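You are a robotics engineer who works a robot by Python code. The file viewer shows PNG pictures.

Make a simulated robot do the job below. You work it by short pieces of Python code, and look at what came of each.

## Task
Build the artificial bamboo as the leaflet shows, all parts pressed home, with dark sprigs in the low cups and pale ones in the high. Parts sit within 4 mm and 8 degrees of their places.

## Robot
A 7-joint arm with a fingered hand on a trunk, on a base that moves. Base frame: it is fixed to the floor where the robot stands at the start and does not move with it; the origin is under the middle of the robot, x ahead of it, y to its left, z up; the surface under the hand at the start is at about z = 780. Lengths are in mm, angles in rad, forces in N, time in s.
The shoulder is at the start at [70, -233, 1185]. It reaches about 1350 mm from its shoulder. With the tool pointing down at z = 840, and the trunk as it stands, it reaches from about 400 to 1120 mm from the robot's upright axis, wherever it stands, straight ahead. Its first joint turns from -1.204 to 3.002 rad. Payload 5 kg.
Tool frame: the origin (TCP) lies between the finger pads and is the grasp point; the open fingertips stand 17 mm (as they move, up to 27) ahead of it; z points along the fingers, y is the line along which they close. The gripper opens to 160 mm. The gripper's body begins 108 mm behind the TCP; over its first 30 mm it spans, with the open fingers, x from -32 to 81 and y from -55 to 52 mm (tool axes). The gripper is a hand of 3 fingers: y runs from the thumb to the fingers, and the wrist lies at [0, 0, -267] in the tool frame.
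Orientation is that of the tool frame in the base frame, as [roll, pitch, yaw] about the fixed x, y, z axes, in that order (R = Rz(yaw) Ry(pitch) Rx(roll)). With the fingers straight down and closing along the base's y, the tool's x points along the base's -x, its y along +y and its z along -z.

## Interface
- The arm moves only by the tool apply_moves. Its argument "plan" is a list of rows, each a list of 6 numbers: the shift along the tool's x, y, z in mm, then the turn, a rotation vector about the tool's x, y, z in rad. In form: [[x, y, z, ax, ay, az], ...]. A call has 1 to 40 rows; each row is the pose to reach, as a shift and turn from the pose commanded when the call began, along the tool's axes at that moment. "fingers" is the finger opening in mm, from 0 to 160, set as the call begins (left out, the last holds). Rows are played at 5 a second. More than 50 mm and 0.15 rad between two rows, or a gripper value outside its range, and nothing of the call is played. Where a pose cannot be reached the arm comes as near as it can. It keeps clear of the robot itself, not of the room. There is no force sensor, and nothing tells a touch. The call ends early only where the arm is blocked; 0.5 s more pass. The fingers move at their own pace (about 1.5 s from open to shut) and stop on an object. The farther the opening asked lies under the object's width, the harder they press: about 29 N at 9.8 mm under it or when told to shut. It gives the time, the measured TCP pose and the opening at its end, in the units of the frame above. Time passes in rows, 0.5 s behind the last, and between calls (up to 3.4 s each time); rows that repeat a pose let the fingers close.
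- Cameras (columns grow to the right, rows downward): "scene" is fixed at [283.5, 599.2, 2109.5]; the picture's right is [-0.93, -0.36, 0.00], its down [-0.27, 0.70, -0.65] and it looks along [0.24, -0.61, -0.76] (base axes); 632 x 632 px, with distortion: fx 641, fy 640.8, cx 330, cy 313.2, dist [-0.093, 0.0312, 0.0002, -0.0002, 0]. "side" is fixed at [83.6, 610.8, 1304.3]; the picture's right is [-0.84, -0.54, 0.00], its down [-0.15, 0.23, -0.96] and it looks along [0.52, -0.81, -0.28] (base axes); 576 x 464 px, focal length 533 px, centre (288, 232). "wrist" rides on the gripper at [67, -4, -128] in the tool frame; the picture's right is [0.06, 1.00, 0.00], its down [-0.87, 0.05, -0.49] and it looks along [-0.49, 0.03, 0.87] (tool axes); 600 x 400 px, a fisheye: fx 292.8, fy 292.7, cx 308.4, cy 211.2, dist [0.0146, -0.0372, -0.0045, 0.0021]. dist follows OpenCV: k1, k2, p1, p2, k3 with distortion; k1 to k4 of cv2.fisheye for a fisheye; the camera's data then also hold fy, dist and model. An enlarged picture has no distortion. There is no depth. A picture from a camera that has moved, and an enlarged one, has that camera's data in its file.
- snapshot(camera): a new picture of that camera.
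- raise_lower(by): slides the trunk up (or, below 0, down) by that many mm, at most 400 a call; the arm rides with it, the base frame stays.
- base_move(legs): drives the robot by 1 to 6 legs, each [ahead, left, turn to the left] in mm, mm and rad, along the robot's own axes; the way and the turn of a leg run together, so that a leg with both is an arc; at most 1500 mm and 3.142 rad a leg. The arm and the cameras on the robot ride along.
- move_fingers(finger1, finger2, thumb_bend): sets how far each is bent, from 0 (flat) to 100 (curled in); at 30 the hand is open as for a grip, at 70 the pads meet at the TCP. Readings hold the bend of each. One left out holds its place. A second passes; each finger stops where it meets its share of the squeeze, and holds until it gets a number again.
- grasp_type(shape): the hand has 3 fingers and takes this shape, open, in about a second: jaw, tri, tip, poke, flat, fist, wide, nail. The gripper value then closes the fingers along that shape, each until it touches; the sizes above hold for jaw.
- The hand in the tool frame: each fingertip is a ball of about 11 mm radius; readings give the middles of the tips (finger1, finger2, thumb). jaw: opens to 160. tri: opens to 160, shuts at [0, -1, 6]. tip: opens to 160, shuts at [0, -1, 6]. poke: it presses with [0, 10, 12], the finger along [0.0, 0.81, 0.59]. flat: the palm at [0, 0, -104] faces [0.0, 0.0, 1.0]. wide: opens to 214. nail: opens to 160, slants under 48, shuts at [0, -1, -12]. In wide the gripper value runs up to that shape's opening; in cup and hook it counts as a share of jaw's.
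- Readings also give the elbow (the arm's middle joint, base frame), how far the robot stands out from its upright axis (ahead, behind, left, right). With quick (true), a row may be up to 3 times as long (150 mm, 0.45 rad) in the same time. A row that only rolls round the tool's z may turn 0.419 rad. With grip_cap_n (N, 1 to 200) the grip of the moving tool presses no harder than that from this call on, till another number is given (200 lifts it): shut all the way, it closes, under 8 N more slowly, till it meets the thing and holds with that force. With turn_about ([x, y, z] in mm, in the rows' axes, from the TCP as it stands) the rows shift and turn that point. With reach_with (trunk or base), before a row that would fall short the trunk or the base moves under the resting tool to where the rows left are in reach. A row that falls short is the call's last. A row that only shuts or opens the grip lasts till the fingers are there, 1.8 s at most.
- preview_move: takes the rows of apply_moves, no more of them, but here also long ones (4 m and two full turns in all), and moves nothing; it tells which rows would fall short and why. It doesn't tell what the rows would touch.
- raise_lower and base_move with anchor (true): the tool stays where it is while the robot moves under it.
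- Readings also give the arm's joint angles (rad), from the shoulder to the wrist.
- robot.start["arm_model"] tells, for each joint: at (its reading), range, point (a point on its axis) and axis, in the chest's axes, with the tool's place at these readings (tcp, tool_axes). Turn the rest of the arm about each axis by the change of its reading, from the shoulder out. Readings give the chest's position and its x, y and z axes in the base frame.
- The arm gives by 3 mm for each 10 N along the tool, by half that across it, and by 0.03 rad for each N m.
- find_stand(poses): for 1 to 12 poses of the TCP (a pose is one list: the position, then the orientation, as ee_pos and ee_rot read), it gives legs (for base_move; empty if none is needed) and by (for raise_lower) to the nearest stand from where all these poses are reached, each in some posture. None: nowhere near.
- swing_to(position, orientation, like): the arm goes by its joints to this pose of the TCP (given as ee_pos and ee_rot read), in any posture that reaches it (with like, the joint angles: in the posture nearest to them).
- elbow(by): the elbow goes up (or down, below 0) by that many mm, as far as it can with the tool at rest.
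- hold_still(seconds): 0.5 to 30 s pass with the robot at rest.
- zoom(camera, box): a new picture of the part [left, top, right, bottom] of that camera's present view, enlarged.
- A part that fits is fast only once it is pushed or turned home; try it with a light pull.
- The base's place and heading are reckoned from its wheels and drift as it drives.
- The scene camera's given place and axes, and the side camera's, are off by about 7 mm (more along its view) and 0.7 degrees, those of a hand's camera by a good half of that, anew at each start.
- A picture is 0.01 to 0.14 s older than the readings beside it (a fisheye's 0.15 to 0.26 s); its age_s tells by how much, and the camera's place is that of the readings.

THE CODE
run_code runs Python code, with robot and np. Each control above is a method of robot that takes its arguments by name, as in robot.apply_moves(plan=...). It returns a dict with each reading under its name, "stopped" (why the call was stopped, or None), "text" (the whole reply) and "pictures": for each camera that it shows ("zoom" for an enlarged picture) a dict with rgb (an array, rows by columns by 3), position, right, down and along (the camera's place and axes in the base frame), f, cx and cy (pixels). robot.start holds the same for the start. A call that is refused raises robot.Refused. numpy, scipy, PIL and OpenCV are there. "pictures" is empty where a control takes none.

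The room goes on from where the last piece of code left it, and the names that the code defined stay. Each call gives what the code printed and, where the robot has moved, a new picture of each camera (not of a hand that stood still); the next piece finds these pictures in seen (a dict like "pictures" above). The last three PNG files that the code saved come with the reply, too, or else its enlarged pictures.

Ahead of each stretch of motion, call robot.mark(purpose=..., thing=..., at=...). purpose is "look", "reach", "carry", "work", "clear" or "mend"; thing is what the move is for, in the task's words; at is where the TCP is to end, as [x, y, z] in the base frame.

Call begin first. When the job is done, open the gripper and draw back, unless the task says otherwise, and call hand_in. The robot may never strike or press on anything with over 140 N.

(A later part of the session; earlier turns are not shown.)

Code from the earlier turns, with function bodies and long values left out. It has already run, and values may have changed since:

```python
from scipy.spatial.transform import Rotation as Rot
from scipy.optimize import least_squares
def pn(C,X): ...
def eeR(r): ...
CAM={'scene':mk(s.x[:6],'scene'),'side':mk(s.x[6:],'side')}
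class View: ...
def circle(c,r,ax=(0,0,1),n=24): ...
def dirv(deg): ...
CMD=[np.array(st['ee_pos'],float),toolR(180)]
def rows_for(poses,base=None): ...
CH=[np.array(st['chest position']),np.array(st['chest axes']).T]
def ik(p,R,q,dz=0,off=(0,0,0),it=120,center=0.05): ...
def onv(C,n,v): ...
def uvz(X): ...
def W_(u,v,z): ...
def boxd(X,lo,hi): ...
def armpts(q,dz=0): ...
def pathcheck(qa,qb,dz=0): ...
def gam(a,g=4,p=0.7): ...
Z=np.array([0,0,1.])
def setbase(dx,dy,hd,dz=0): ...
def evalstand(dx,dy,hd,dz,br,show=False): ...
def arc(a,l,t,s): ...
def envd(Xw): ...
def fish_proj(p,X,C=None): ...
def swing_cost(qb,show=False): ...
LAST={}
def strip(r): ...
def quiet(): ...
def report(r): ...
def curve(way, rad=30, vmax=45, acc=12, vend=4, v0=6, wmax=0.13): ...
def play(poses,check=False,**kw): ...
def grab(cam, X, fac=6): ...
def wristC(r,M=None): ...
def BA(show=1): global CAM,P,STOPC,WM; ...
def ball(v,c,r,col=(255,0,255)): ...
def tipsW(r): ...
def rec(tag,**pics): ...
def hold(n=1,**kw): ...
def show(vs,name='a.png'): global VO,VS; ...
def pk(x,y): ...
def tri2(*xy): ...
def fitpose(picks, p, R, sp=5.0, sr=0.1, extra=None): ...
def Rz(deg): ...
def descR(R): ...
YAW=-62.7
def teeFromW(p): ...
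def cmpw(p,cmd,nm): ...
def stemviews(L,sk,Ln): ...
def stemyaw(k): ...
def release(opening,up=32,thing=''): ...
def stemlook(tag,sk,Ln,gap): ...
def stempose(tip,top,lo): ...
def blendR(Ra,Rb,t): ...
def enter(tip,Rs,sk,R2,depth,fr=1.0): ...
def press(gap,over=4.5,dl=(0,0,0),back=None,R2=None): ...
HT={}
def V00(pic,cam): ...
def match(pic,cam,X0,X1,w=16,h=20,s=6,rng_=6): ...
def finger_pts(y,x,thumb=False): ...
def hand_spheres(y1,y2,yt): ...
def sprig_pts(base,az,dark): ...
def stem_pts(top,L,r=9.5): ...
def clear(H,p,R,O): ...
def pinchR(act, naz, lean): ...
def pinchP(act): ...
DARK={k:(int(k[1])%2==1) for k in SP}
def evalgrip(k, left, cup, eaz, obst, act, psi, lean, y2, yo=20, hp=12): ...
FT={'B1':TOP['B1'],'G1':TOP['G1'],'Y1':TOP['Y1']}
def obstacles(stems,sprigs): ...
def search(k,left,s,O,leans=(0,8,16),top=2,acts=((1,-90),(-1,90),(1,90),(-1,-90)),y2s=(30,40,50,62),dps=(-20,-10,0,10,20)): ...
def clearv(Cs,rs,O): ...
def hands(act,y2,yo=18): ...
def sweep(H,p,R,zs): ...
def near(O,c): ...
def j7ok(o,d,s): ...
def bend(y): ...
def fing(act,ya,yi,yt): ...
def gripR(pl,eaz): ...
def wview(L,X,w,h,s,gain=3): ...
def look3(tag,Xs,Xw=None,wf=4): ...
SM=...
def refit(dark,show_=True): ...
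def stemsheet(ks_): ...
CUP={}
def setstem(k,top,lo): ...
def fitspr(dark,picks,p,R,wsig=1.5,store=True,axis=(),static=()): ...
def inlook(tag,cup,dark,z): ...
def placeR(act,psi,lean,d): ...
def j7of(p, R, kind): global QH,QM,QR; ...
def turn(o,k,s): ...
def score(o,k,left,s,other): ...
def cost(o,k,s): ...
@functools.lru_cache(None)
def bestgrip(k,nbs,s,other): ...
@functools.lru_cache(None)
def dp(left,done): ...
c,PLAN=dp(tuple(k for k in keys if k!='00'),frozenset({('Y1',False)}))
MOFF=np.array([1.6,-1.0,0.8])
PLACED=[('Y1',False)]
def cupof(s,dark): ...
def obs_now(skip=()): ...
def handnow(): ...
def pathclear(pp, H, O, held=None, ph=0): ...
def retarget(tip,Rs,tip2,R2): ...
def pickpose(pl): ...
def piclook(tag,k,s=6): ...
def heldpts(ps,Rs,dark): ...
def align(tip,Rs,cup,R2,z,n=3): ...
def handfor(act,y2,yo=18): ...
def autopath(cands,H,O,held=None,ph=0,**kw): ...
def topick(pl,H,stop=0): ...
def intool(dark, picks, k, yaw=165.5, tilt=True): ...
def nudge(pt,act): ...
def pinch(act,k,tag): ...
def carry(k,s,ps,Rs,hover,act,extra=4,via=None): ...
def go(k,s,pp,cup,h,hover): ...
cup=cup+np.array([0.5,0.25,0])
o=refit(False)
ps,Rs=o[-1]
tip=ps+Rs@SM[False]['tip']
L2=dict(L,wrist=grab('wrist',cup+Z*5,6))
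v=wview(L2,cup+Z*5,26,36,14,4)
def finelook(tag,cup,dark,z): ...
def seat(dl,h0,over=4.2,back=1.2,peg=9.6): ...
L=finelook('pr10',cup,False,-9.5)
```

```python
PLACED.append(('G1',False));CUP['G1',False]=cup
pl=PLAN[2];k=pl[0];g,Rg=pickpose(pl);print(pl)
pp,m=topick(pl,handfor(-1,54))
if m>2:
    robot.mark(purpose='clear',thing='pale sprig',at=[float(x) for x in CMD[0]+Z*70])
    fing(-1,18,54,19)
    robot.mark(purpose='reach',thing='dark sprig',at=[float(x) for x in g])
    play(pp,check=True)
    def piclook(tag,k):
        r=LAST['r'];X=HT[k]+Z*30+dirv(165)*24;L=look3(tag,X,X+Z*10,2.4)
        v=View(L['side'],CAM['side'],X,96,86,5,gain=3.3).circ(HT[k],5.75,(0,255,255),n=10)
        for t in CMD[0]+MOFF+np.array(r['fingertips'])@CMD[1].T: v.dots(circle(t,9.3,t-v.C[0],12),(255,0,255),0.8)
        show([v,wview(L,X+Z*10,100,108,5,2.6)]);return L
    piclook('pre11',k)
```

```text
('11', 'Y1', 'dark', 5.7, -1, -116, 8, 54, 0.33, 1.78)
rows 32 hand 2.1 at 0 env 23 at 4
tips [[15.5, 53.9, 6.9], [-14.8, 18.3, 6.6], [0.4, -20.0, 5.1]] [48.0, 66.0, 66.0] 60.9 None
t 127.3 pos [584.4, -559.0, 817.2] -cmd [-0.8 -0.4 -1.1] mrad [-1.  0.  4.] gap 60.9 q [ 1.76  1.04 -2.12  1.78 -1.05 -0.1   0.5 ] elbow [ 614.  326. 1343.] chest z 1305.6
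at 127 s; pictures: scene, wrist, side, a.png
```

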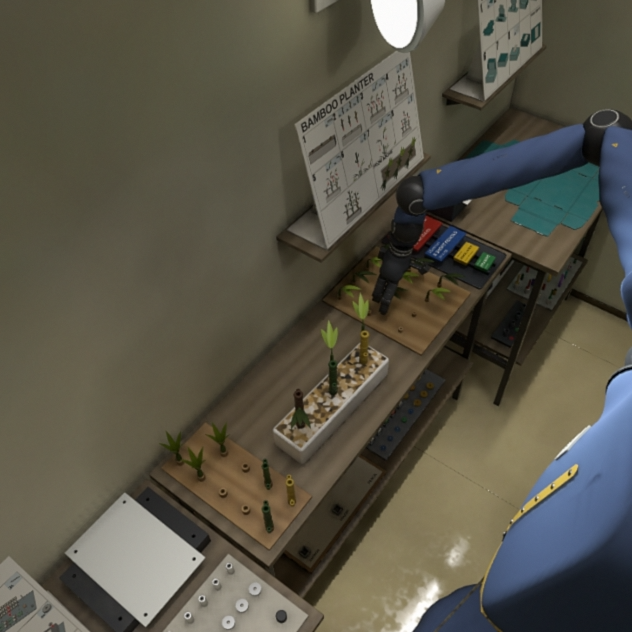

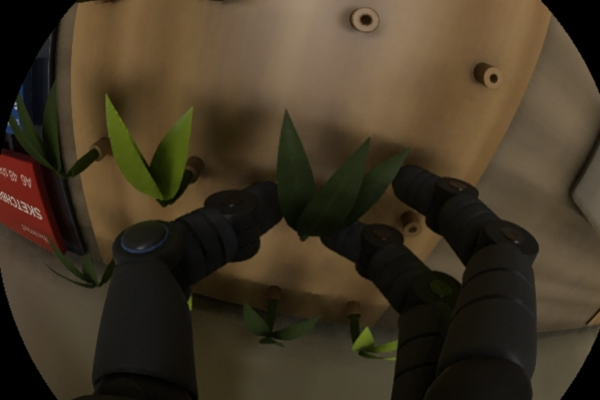

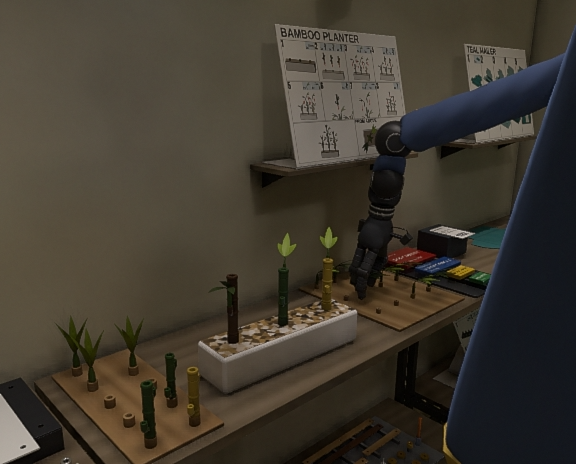

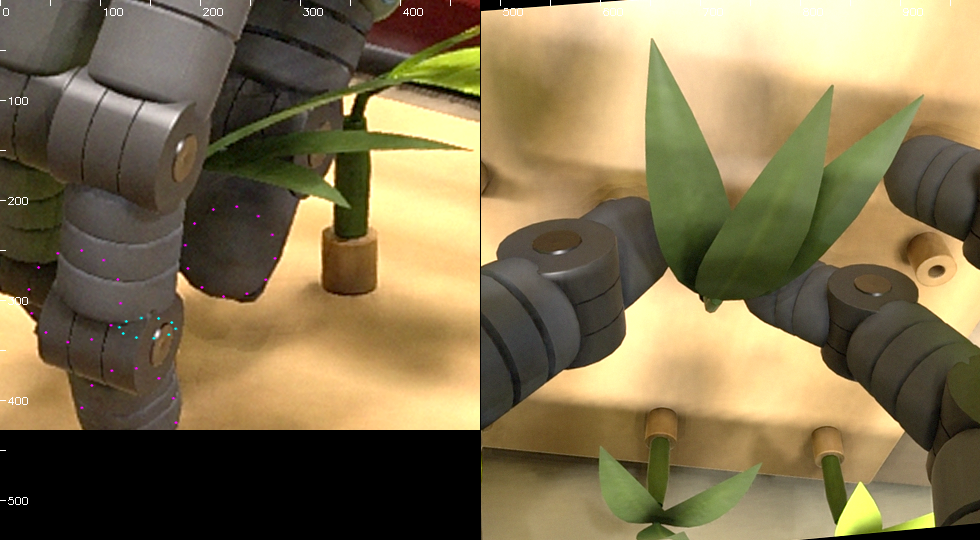

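```python
pl_,Rl=intool(True,dict(R=(652,38),M=(833,85),L=(924,95)),k)
pt=pl_+Rl@[0,0,12]
if np.linalg.norm((pt-pinchP(-1))[:2])<3.5:
    nudge(pt,-1);L=pinch(-1,k,'grip11')
```

```text
res [-0.1  0.1  0.1 -0.1 -0.   0. ] yaw 165.2 tilt (x,y) deg [-2.2  0.5] pinch point in tool [-8.56 -0.44  3.46]
[[15.5, 53.9, 6.9], [-16.0, 9.1, 4.8], [-0.6, -10.0, 3.7]] [48.0, 71.0, 71.0]
at 129 s; pictures: scene, wrist, side, a.png
```

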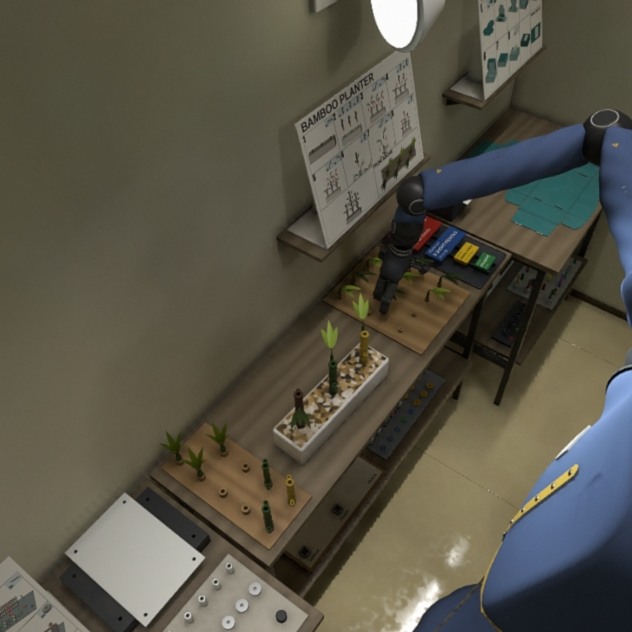

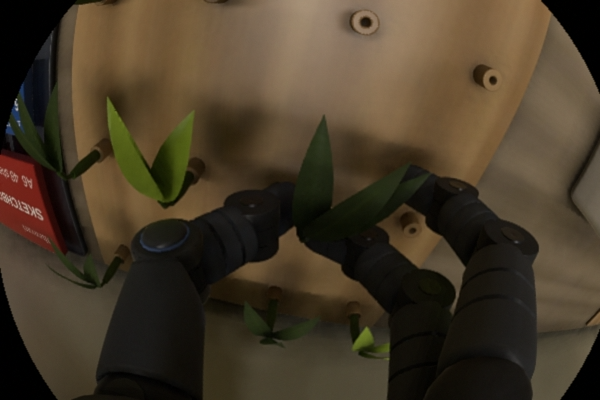

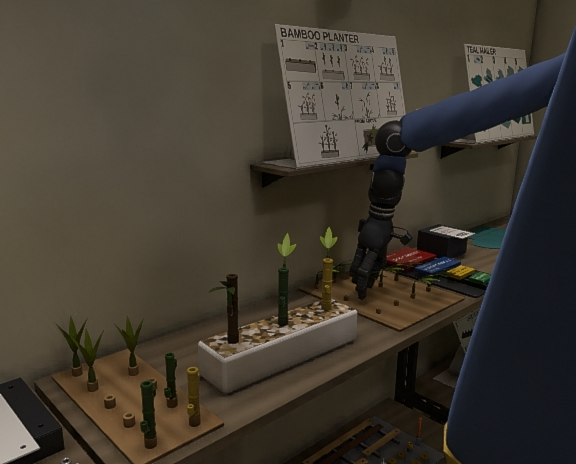

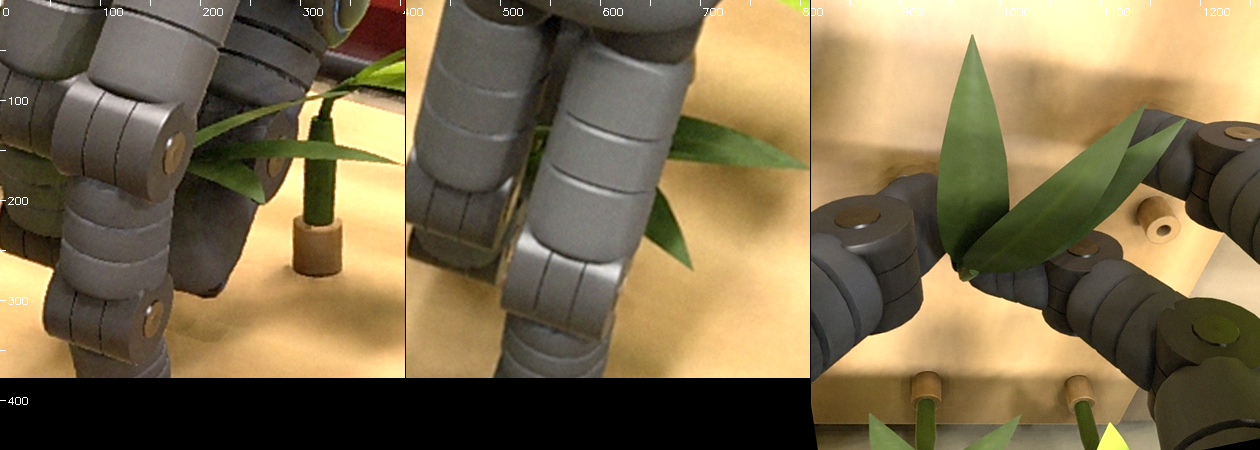

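```python
def inhand(dark,picks,act,yaw):
    r=LAST['r'];obs=[(nm,)+pk(*xy) for nm,xy in picks.items()];M=SM[dark];Rt=eeR(r);T=np.array(r['fingertips']);t0=np.array(r['ee_pos'])
    pp_=np.array([7.55*act,(T[0 if act>0 else 1,1]+T[2,1])/2,4.3]);R0=Rz(yaw)
    def res(x):
        Rr=Rot.from_rotvec(x[3:]).as_matrix()@R0;p=t0+Rt@(pp_+x[:3])-Rr@[0,0,12];o=[x[:3]/[.7,.7,1.5],x[3:]/[0.1,0.1,0.5]]
        for nm,C,n,_ in obs: X=p+Rr@M[nm];o.append((pn(C,X)-n)*np.linalg.norm(X-C[0])/0.25)
        return np.concatenate(o)
    s=least_squares(res,np.zeros(6),x_scale=[1]*3+[.02]*3);Rl=Rt.T@Rot.from_rotvec(s.x[3:]).as_matrix()@R0
    Rs=CMD[1]@Rl;ps=CMD[0]+MOFF+CMD[1]@(pp_+s.x[:3])-Rs@[0,0,12]
    print('   res',s.fun.round(1),descR(Rs));assert np.abs(s.fun).max()<4
    return ps,Rs
ps,Rs=inhand(True,dict(R=(972,33),M=(1144,104),L=(1188,118)),-1,150)
s='Y1';pp,m,cup,h=carry(k,s,ps,Rs,7,-1,extra=2)
if m>2: L=go(k,s,pp,cup,h,7)
```

```text
res [-1.3  0.2  0.3  0.3 -0.3  0.2 -0.2 -0.9  0.2  0.8 -0.1 -0.3] yaw 154.2 tilt (x,y) deg [-1.5 -1.7]
pinch in tool [-8.48 -0.3   4.72]
seated: hand 3.7 env 138 axis [ 0.06 -0.13 -0.99]
rows 18 hand 5.1 at 17 env 30 at 1 held 16.2 at 15
t 133.2 pos [539.3, -266.9, 946.8] -cmd [-0.8  0.1  1.4] mrad [-1.  4. -0.] gap 51.0 q [ 1.98  0.64 -2.11  2.19 -1.26  0.    1.87] elbow [ 456.  461. 1476.] chest z 1305.4 
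[[15.5, 53.9, 6.9], [-16.0, 9.1, 4.8], [-0.6, -10.0, 3.7]]
at 133 s; pictures: scene, wrist, side, a.png
```

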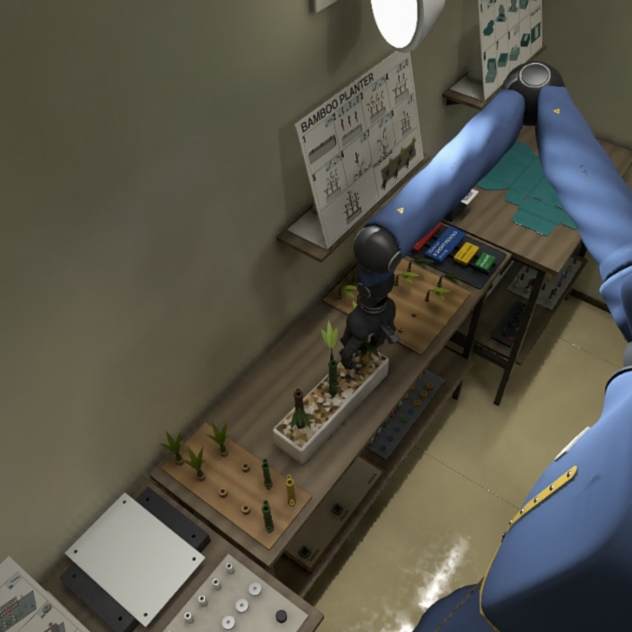

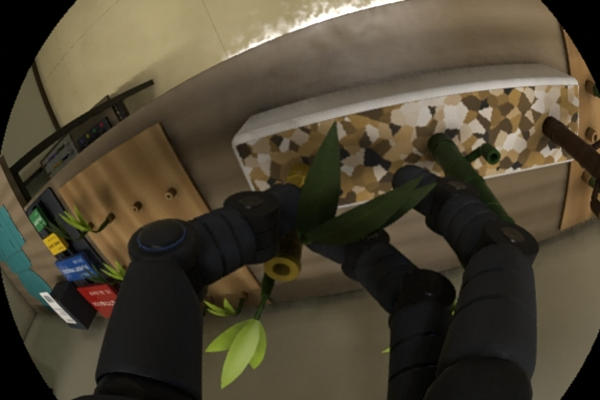

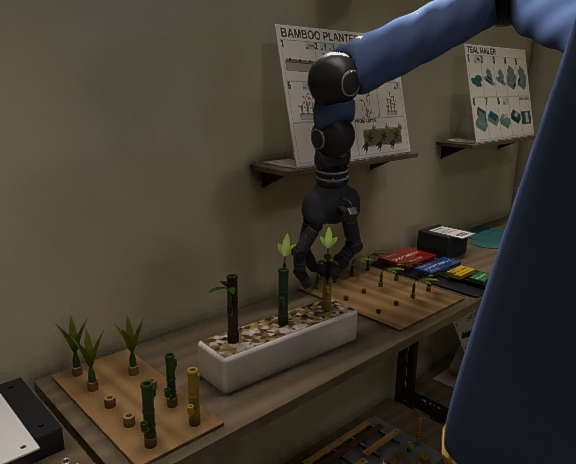

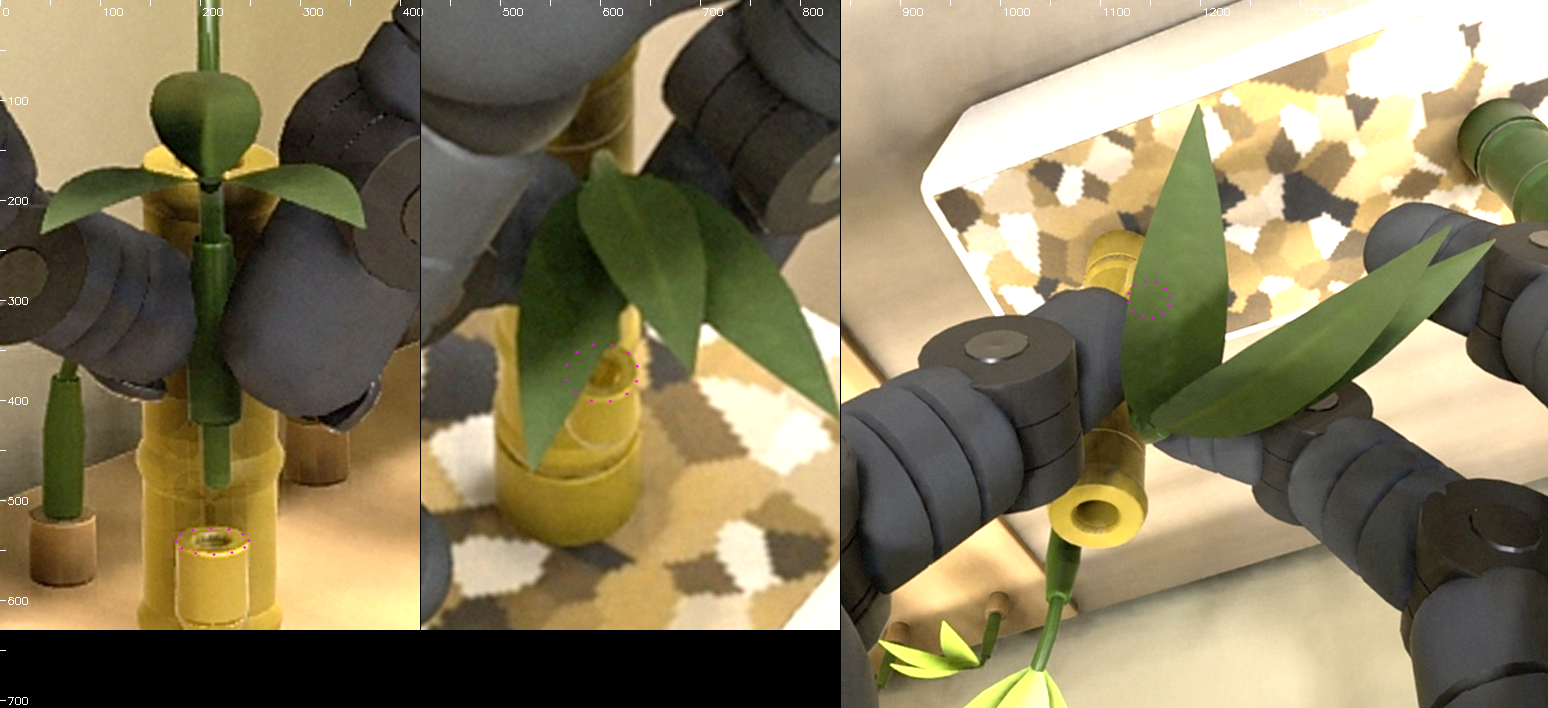

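```python
ps,Rs=fitspr(True,dict(L=[(41,234),(533,473),(1497,238)],R=[(365,229),(1199,104)],M=[(695,378),(1451,226)],top=[(211,240)],sh=[(215,419)],tip=[(217,486)]),cup+Z*17,Rz(117),static=[(FT['Y1'],(1097,515))])
o=refit(True);p2,R2=o[-1];tip=ps+Rs@SM[True]['tip'];print('tip-cup',tip-cup,p2+R2@SM[True]['tip']-cup,descR(R2))
tip=(tip+p2+R2@SM[True]['tip'])/2
r=play(align(tip,R2,cup,Rz(YAW+180),2.5,3))
L=finelook('fine11',cup,True,2.5)
```

```text
res {} wrist shift [ 0.2  0.2 -0.1]
   tip [ 547.21 -272.93  922.4 ] +- [0.31 0.49 0.24] yaw 117.5 tilt (x,y) deg [1.  0.4]
model {'L': array([ 63.83, -20.4 ,  49.72]), 'R': array([63.83, 20.4 , 49.72]), 'M': array([69.78,  0.  , 73.25]), 'top': array([ 0.  ,  0.  , 26.39]), 'sh': array([0., 0., 0.]), 'tip': array([ 0.  ,  0.  , -9.84])} rms 0.75 max 4.5
tip-cup [-1.2   1.05  8.52] [-1.18  0.96  8.54] yaw 117.5 tilt (x,y) deg [0.8 0.6]
t 134.3 pos [541.5, -268.9, 938.9] -cmd [ 0.6 -0.7 -0.4] mrad [ 2. -2.  4.] gap 51.0 q [ 1.97  0.65 -2.12  2.19 -1.24 -0.03  1.87] elbow [ 462.  461. 1471.] chest z 1305.4
at 134 s; pictures: scene, wrist, side, a.png
```

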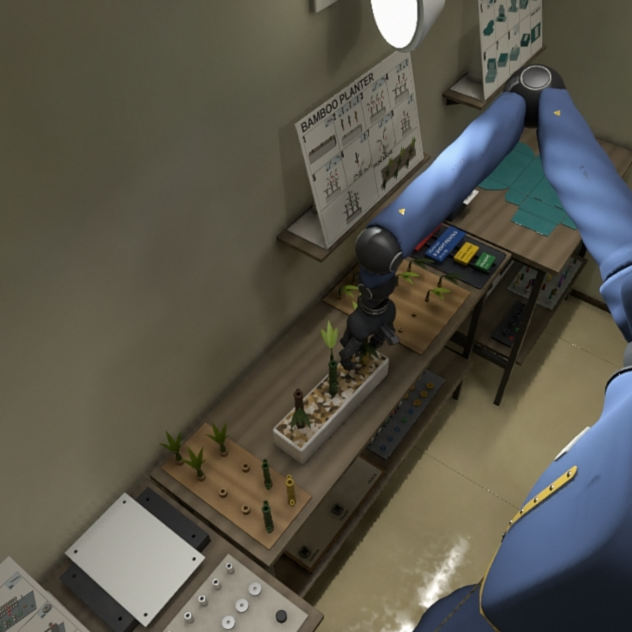

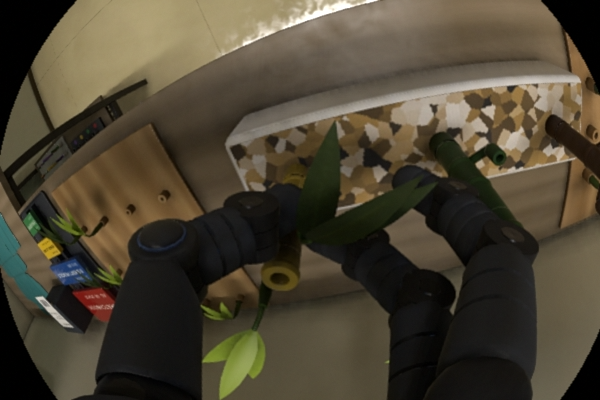

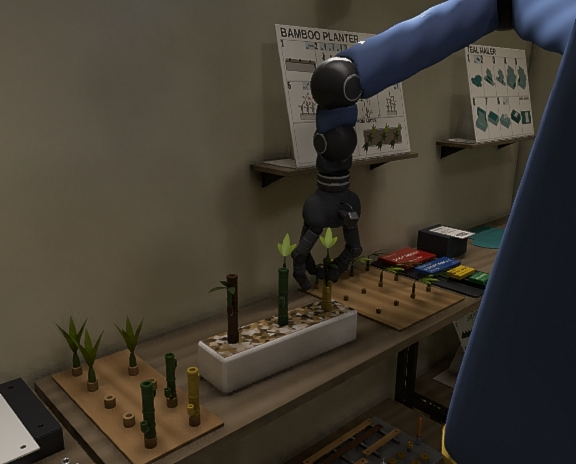

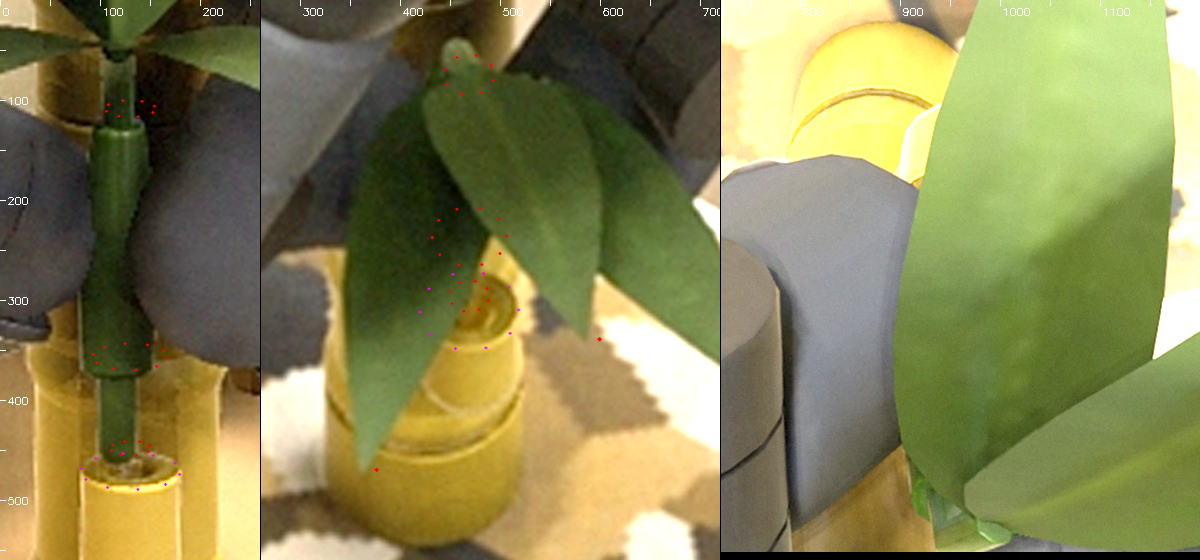

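```python
robot.mark(purpose='work',thing='dark sprig',at=[float(x) for x in CMD[0]-Z*11])
seat((-0.95,-0.15),1.4)
L=finelook('pr11',cup,True,-9.8)
```

```text
t 137.0 pos [541.8, -269.0, 929.7] -cmd [ 1.8 -0.6  0.2] mrad [0. 1. 5.] gap 53.6 q [ 1.95  0.65 -2.12  2.19 -1.24 -0.04  1.87] elbow [ 463.  463. 1460.] chest z 1305.2 
[[15.5, 53.9, 6.9], [-15.2, 8.6, 3.0], [0.1, -12.9, 5.9]]
at 137 s; pictures: scene, wrist, side, a.png
```

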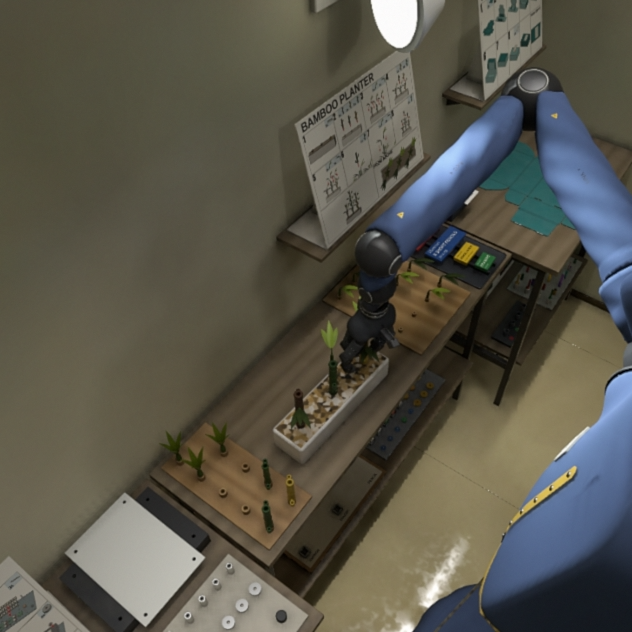

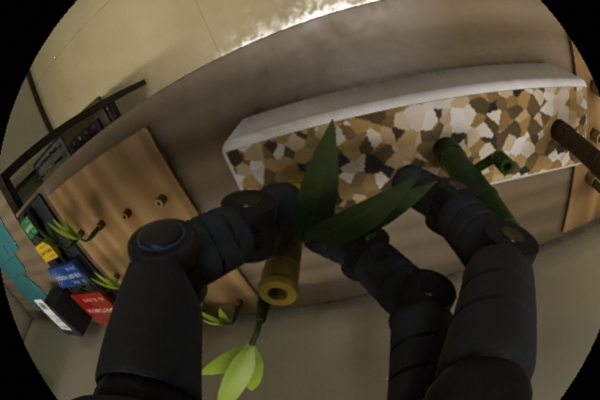

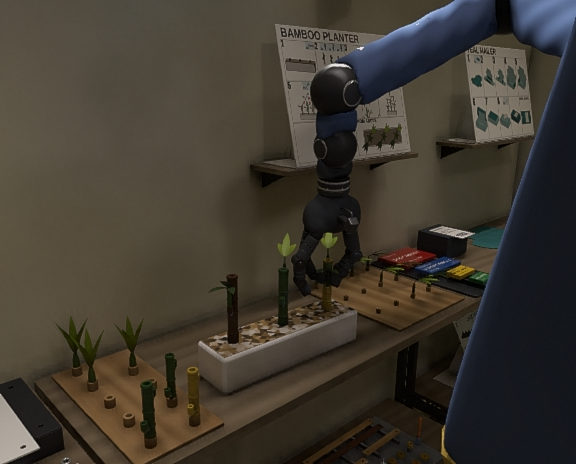

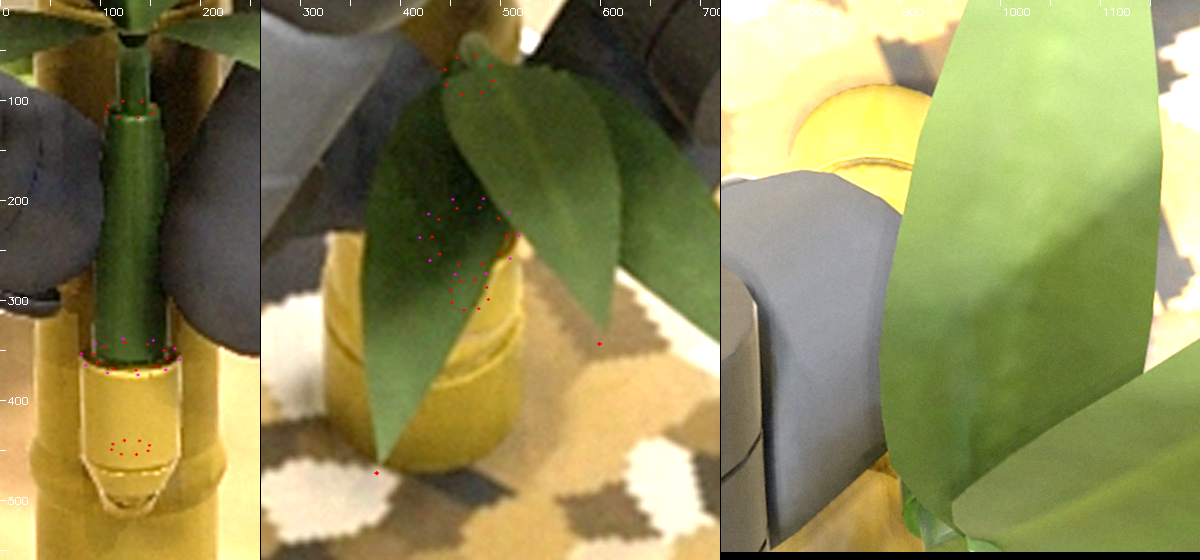

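```python
PLACED.append(('Y1',True))
pl=('23','G1','dark',5.7,1,-70,42,46);k=pl[0];g,Rg=pickpose(pl)
pp,m=topick(pl,hand_spheres(54,46,19),stop=1)
if m>2:
    robot.mark(purpose='clear',thing='dark sprig',at=[float(x) for x in CMD[0]+Z*70])
    fing(-1,46,None,19)
    robot.mark(purpose='reach',thing='dark sprig',at=[float(x) for x in g])
    play(pp,check=True)
def checksheet(lst,s=4.2):
    vs=[]
    for st_,d in lst:
        cup=cupof(st_,d);e=dirv(YAW+180*d);X=cup+Z*36+e*26
        for cam in('side','scene'):
            v=View(grab(cam,X),CAM[cam],X,52,104,s,gain=3.2);v.dots(np.array([cup+Rz(YAW+180*d)@SM[d][n_] for n_ in('L','R','M','top','sh')]),(255,0,0),1.3);vs.append(v)
    show(vs)
checksheet(PLACED)
```

```text
rows 24 hand 2.7 at 0 env 22 at 23
tips [[15.5, 53.9, 6.9], [-15.3, 35.7, 6.5], [-0.2, -20.6, 4.7]] [48.0, 57.0, 66.0] 60.8 None
t 144.1 pos [655.1, -719.7, 870.6] -cmd [-2.1  0.7 -1.4] mrad [3. 2. 5.] gap 60.8 q [ 1.72  1.29 -2.12  1.58 -0.43  0.14  0.62] elbow [ 676.  207. 1316.] chest z 1306.9
at 144 s; pictures: scene, wrist, side, a.png
```

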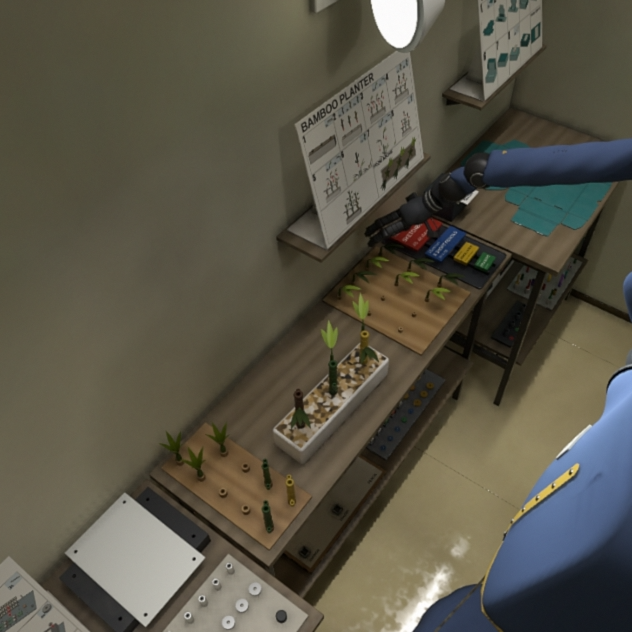

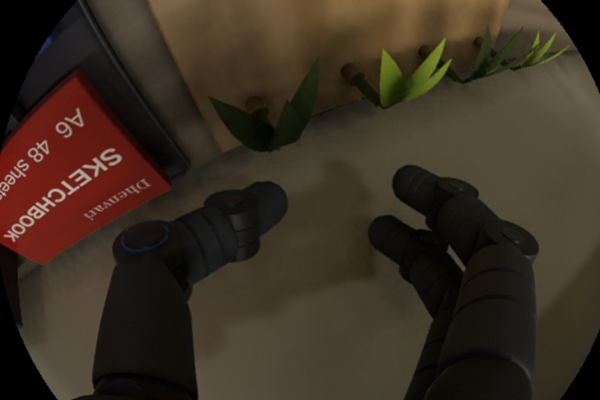

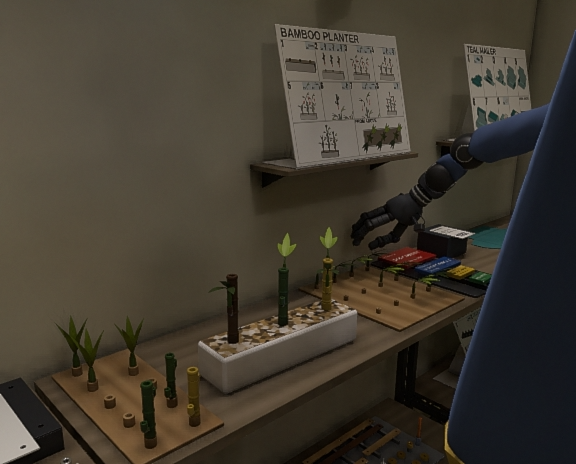

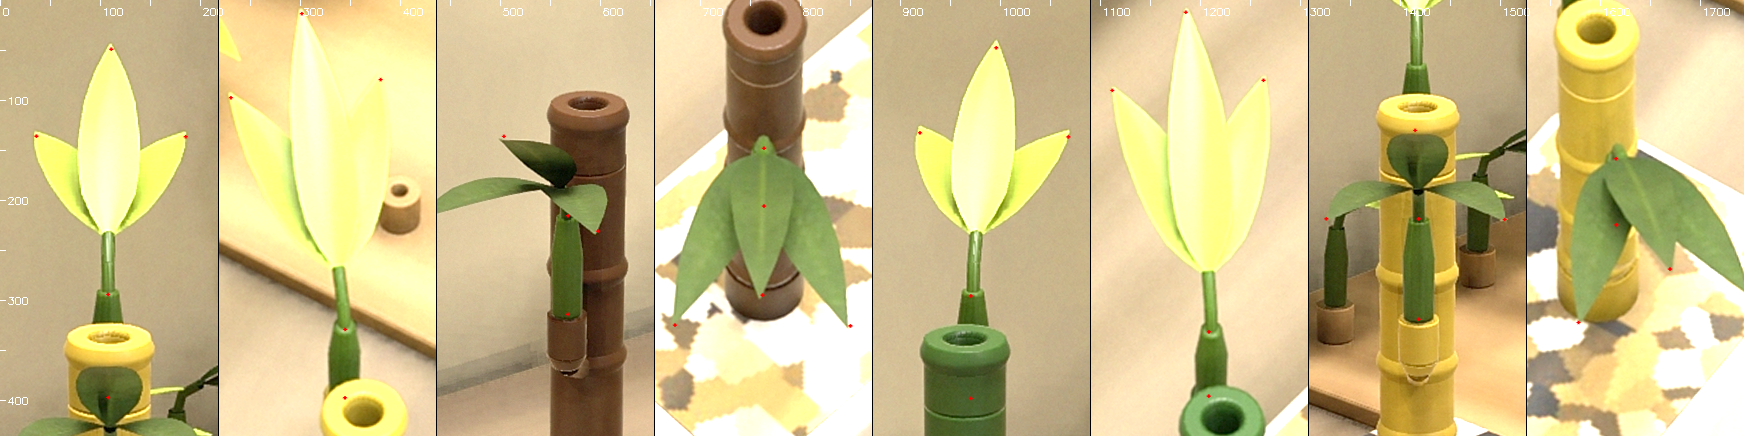

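```python
fing(1,18,None,18)
pp=curve([(g,Rg)],v0=6,vend=3);m=pathclear(pp,handfor(1,46),obs_now([k]))
if m>2: play(pp);piclook('pre23',k)
```

```text
tips [[15.3, 29.0, 7.5], [-14.8, 46.2, 7.4], [-0.2, -20.6, 4.7]] [61.0, 52.0, 66.0] 35.8 None
rows 4 hand 12.1 at 3 env 22 at 0
t 146.6 pos [656.3, -720.1, 821.6] -cmd [-0.9  0.3 -0.4] mrad [5. 0. 6.] gap 27.0 q [ 1.67  1.26 -2.18  1.54 -0.33  0.14  0.63] elbow [ 669.  223. 1303.] chest z 1304.2
at 147 s; pictures: scene, wrist, side, a.png
```

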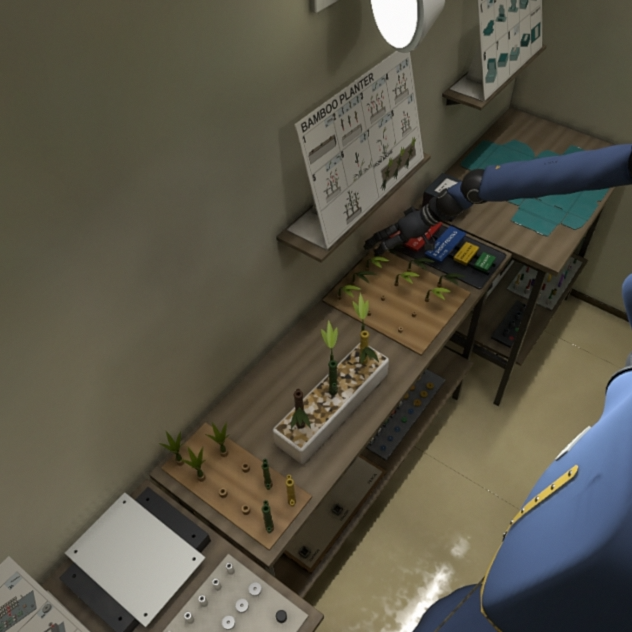

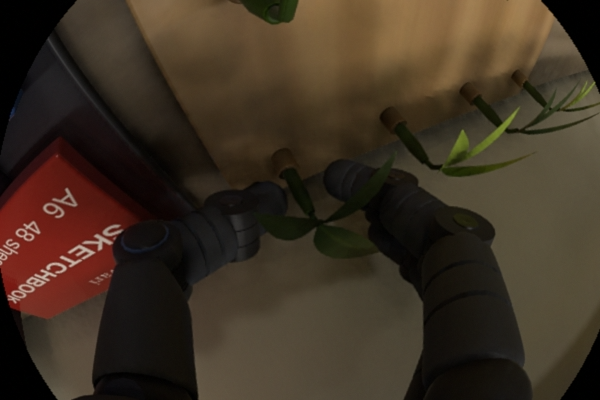

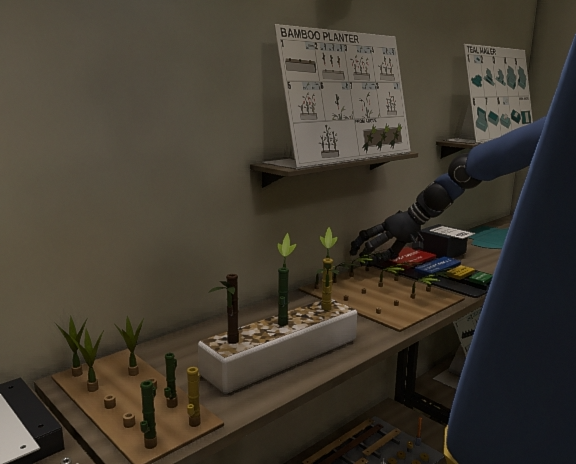

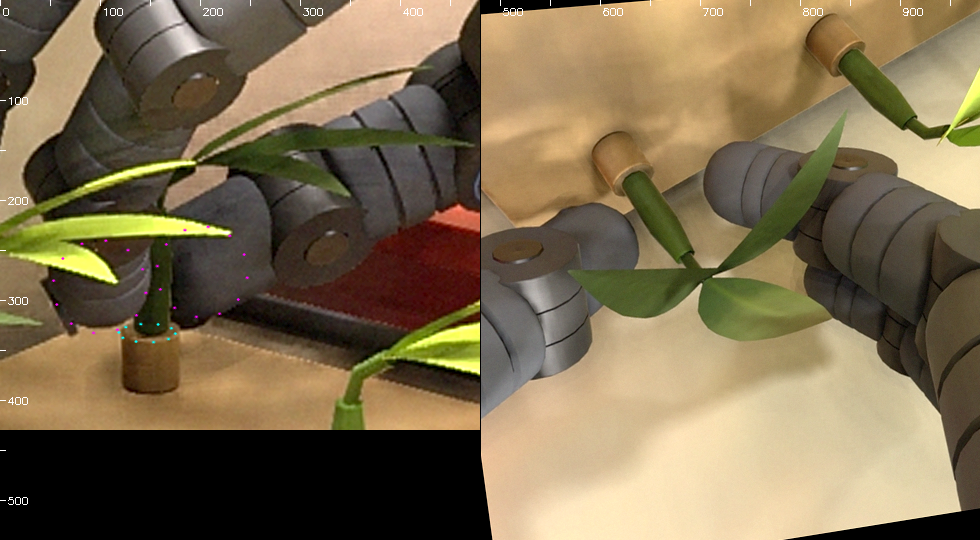

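```python
pl_,Rl=intool(True,dict(L=(847,110),R=(568,270),M=(834,316),top=(686,258),sh=(634,180)),k)
pt=pl_+Rl@[0,0,12];ax=Rl[:,2];d=pt-pinchP(1);print('offset across the shank',d-ax*(d@ax),'along',d@ax,'world',CMD[1]@d);quiet()
```

```text
res [-0.  -0.8  0.7 -0.4 -0.5  1.1  0.1  0.2 -0.2  0.4] yaw 164.8 tilt (x,y) deg [-2.5  0.7] pinch point in tool [ 5.79 -3.93  4.67]
offset across the shank [-2.07 -3.63 -0.85] along -0.6736607678060121 world [-0.41 -4.25 -0.62]
at 147 s; pictures: q.png
```

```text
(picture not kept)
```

```python
def nudge(pt,act):
    d=CMD[1]@(pt-pinchP(act));d[2]=0
    if np.linalg.norm(d)>1.3: c=CMD[0].copy();d=d*0.9;play([(c+d*.6,CMD[1]),(c+d,CMD[1])])
nudge(pt,1);L=pinch(1,k,'grip23')
```

```text
t 147.2 pos [656.6, -722.5, 820.1] -cmd [-0.3  1.8 -1.9] mrad [3. 2. 5.] gap 27.0 q [ 1.67  1.26 -2.17  1.53 -0.33  0.15  0.62] elbow [ 671.  227. 1301.] chest z 1304.2 
[[14.9, 9.0, 3.2], [-14.8, 46.2, 7.4], [0.0, -10.0, 5.6]] [71.0, 52.0, 70.0]
at 148 s; pictures: scene, wrist, side, a.png
```

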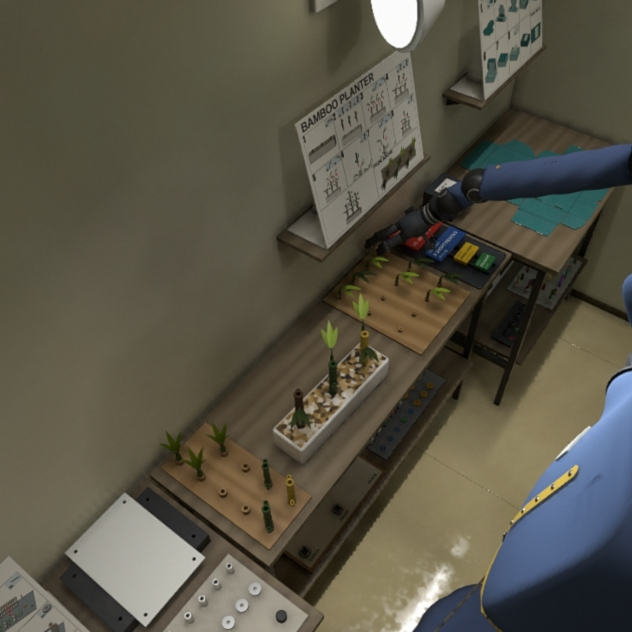

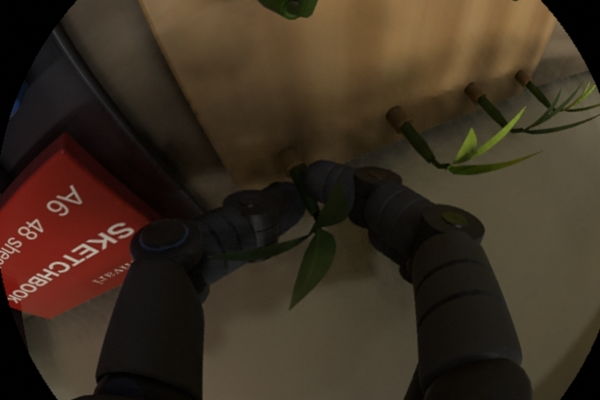

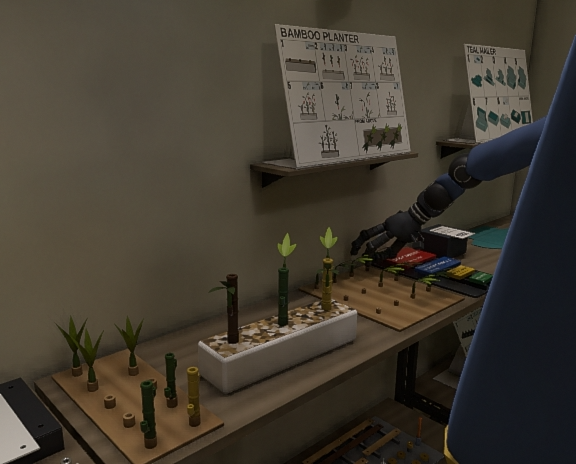

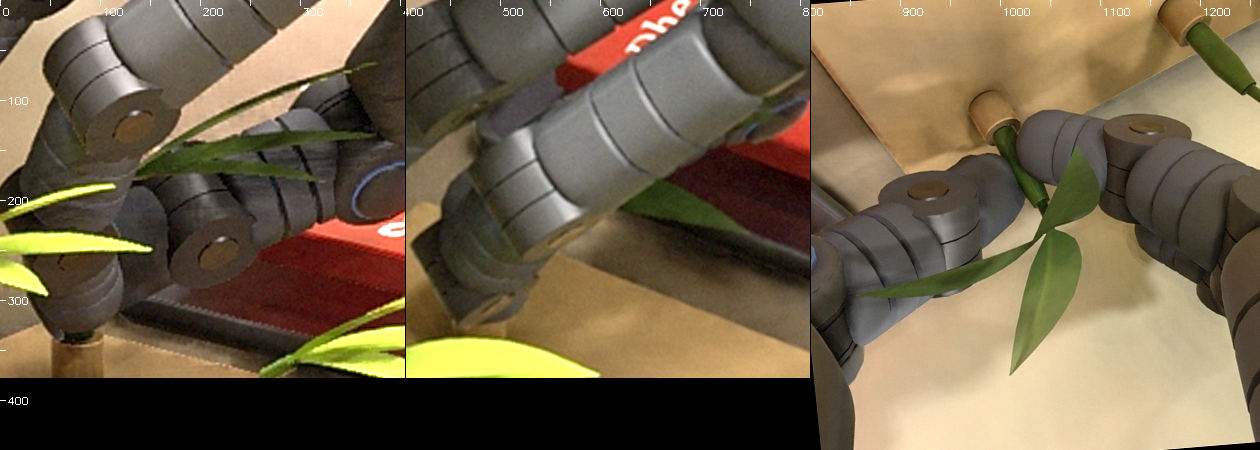

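```python
ps,Rs=inhand(True,dict(L=(1077,146),R=(853,294),M=(1010,377),top=(1040,201),sh=(1002,131)),1,180)
def rollway(Ra,Rb,sign):
    # orientation along a path on which the tool axis swings the short way and the roll goes the long way
    za,zb=Ra[:,2],Rb[:,2];w=np.cross(za,zb);sw=w/np.linalg.norm(w)*np.arccos(za@zb)
    D=(Rot.from_rotvec(sw).as_matrix()@Ra).T@Rb;ang=np.arctan2(D[1,0],D[0,0])
    if np.sign(ang)!=sign: ang+=sign*2*np.pi
    return (lambda t: Rot.from_rotvec(sw*t).as_matrix()@Ra@Rot.from_euler('z',ang*t).as_matrix()),ang
def longcarry(k,s,ps,Rs,hover,act,extra=2):
    d=DARK[k];cup=cupof(s,d);Rs=Rs@Rz(extra*act);tip=ps+Rs@SM[d]['tip'];e=dirv(YAW+180*d)
    h,Rh=retarget(tip,Rs,cup+Z*hover,Rz(YAW+180*d));held=heldpts(ps,Rs,d);H=handnow();O=obs_now([k])
    hs=h-Z*(hover+10);print('seated: hand',round(clear(H,hs+MOFF,Rh,O),1),'axis',Rh[:,2],'j7',j7of(hs,Rh,'place'))
    c=CMD[0].copy();R=CMD[1];f,ang=rollway(R,Rh,-1);cu=uvz(c);hu=uvz(h);print('roll',ang);best=None
    for zc in(max(1050,h[2]+60),max(1080,h[2]+95)):
        way=[(c+Z*20,R),(W_(cu[0]-10,cu[1]-75,925),R),(W_(cu[0]-45,660,990),f(.14)),(W_(300,610,zc-10),f(.42)),(W_(180,590,zc),f(.7)),(W_(hu[0]+20,hu[1]-40,max(h[2]+55,zc-45)),f(.97)),(h+Z*28+e*18,Rh),(h+Z*13,Rh),(h,Rh)]
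        pp=curve(way,rad=[0,40,40,50,50,30,12,7],v0=3,vend=3,wmax=0.26);m=pathclear(pp,H,O,held,4)
        if best is None or min(m,8)>min(best[1],8): best=(pp,m)
    return best[0],best[1],cup,h
s='G1';pp,m,cup,h=longcarry(k,s,ps,Rs,7,1)
print(robot.preview_move(plan=rows_for(pp))['text']);quiet()
```

```text
res [-0.4 -1.2  0.   0.4 -0.2  0.1 -0.3 -0.3  0.5 -0.4 -0.2  0.4  0.7  1.1 -0.4 -0.9] yaw -177.8 tilt (x,y) deg [-1.1 -2.3]
seated: hand 5.2 axis [ 0.34 -0.56 -0.76] j7 -2.73406324516504
roll -5.381591527672617
rows 43 hand 7.5 at 42 env 22 at 0 held 17.1 at 40
rows 44 hand 7.5 at 43 env 22 at 0 held 16.7 at 41
Traceback (most recent call last):
  File "code97", line 20, in <module>
    print(robot.preview_move(plan=rows_for(pp))['text']);quiet()
          ~~~~~~~~~~~~~~~~~~^^^^^^^^^^^^^^^^^^^
Refused: the rows must be a list of 1 to 40 entries
at 148 s; pictures: none, as the robot has not moved
```

```python
import inspect
_curve=curve
def curve2(way,**kw):
    kw['wmax']=0.3;kw['acc']=14;return _curve(way,**kw)
curve=curve2
pp,m,cup,h=longcarry(k,s,ps,Rs,7,1)
curve=_curve
print([round(np.linalg.norm(Rot.from_matrix(a[1].T@b[1]).as_rotvec()),2) for a,b in zip(pp,pp[1:])])
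def simq(pp):
    q=np.array(LAST['r']['joint angles']);mm=9;cl=999;dz=LAST['r']['chest position'][2]-CH[0][2]
    for p,R in pp:
        q,e,m_,pts=ik(p,R,q,dz,it=6,center=0);S,r_,_,_=armpts(q,dz);mm=min(mm,m_);cl=min(cl,(envd(S)-r_)[:15].min())
    print('sim end q',q,'min margin',round(mm,2),'arm clearance',round(cl))
simq(pp)
print(robot.preview_move(plan=rows_for(pp))['text']);quiet()
```

```text
seated: hand 5.2 axis [ 0.34 -0.56 -0.76] j7 -2.73406324516504
roll -5.381591527672617
rows 38 hand 7.5 at 37 env 22 at 0 held 18.7 at 35
rows 38 hand 7.5 at 37 env 22 at 0 held 18.9 at 35
[np.float64(0.0), np.float64(0.0), np.float64(0.0), np.float64(0.0), np.float64(0.03), np.float64(0.19), np.float64(0.23), np.float64(0.17), np.float64(0.12), np.float64(0.1), np.float64(0.18), np.float64(0.27), np.float64(0.29), np.float64(0.26), np.float64(0.2), np.float64(0.15), np.float64(0.1), np.float64(0.13), np.float64(0.23), np.float64(0.29), np.float64(0.28), np.float64(0.24), np.float64(0.17), np.float64(0.13), np.float64(0.1), np.float64(0.17), np.float64(0.27), np.float64(0.29), np.float64(0.25), np.float64(0.19), np.float64(0.14), np.float64(0.08), np.float64(0.07), np.float64(0.07), np.float64(0.01), np.float64(0.0), np.float64(0.0)]
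sim end q [ 2.03  0.01 -2.25  2.2  -1.45 -0.2  -2.76] min margin 0.0 arm clearance 54
would fall short: row 22, 23, 24, 25, 26, 27, 28, 29, 30, 31, 32, 33, 34, 35, 36, 37, 38 (row 22: joint 3, 4 at its end (1 is at the shoulder); short by 10.0 mm and 2.304 rad; another posture of the arm reaches the last pose; with reach_with the robot looks for a place from which the rows are in reach)
fingertips at the last pose, as now bent (base frame): [[592.0, -157.0, 949.0], [621.0, -184.0, 976.0], [572.0, -170.0, 948.0]]
at 148 s; pictures: scene, wrist, side, q.png
```

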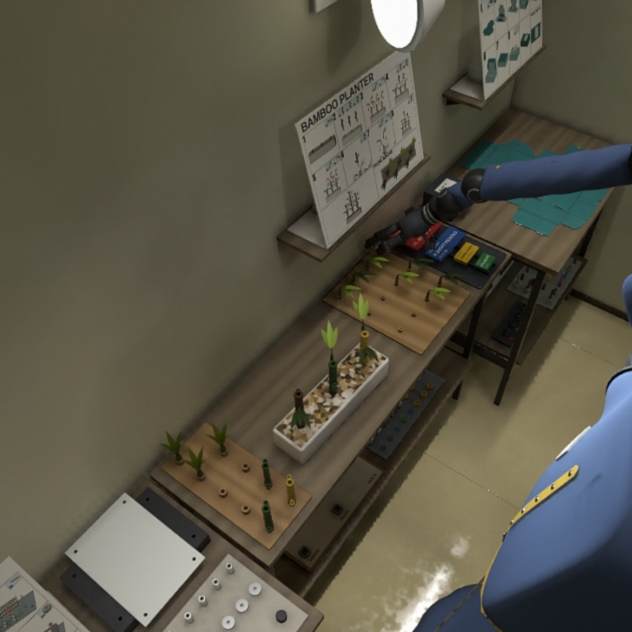

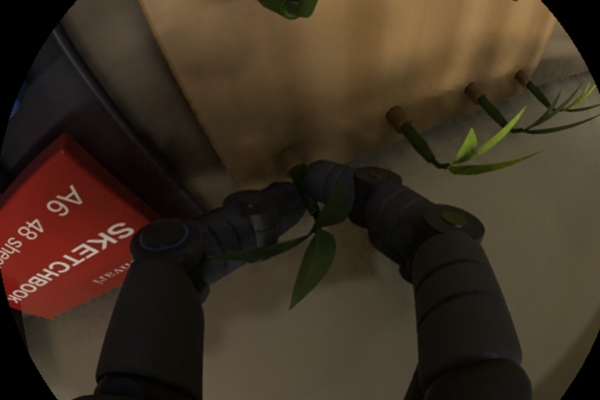

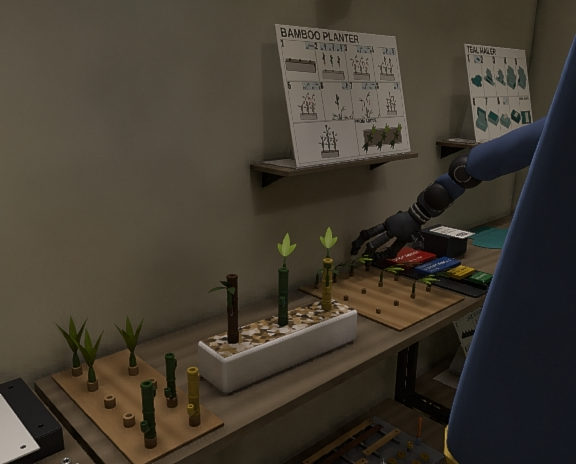

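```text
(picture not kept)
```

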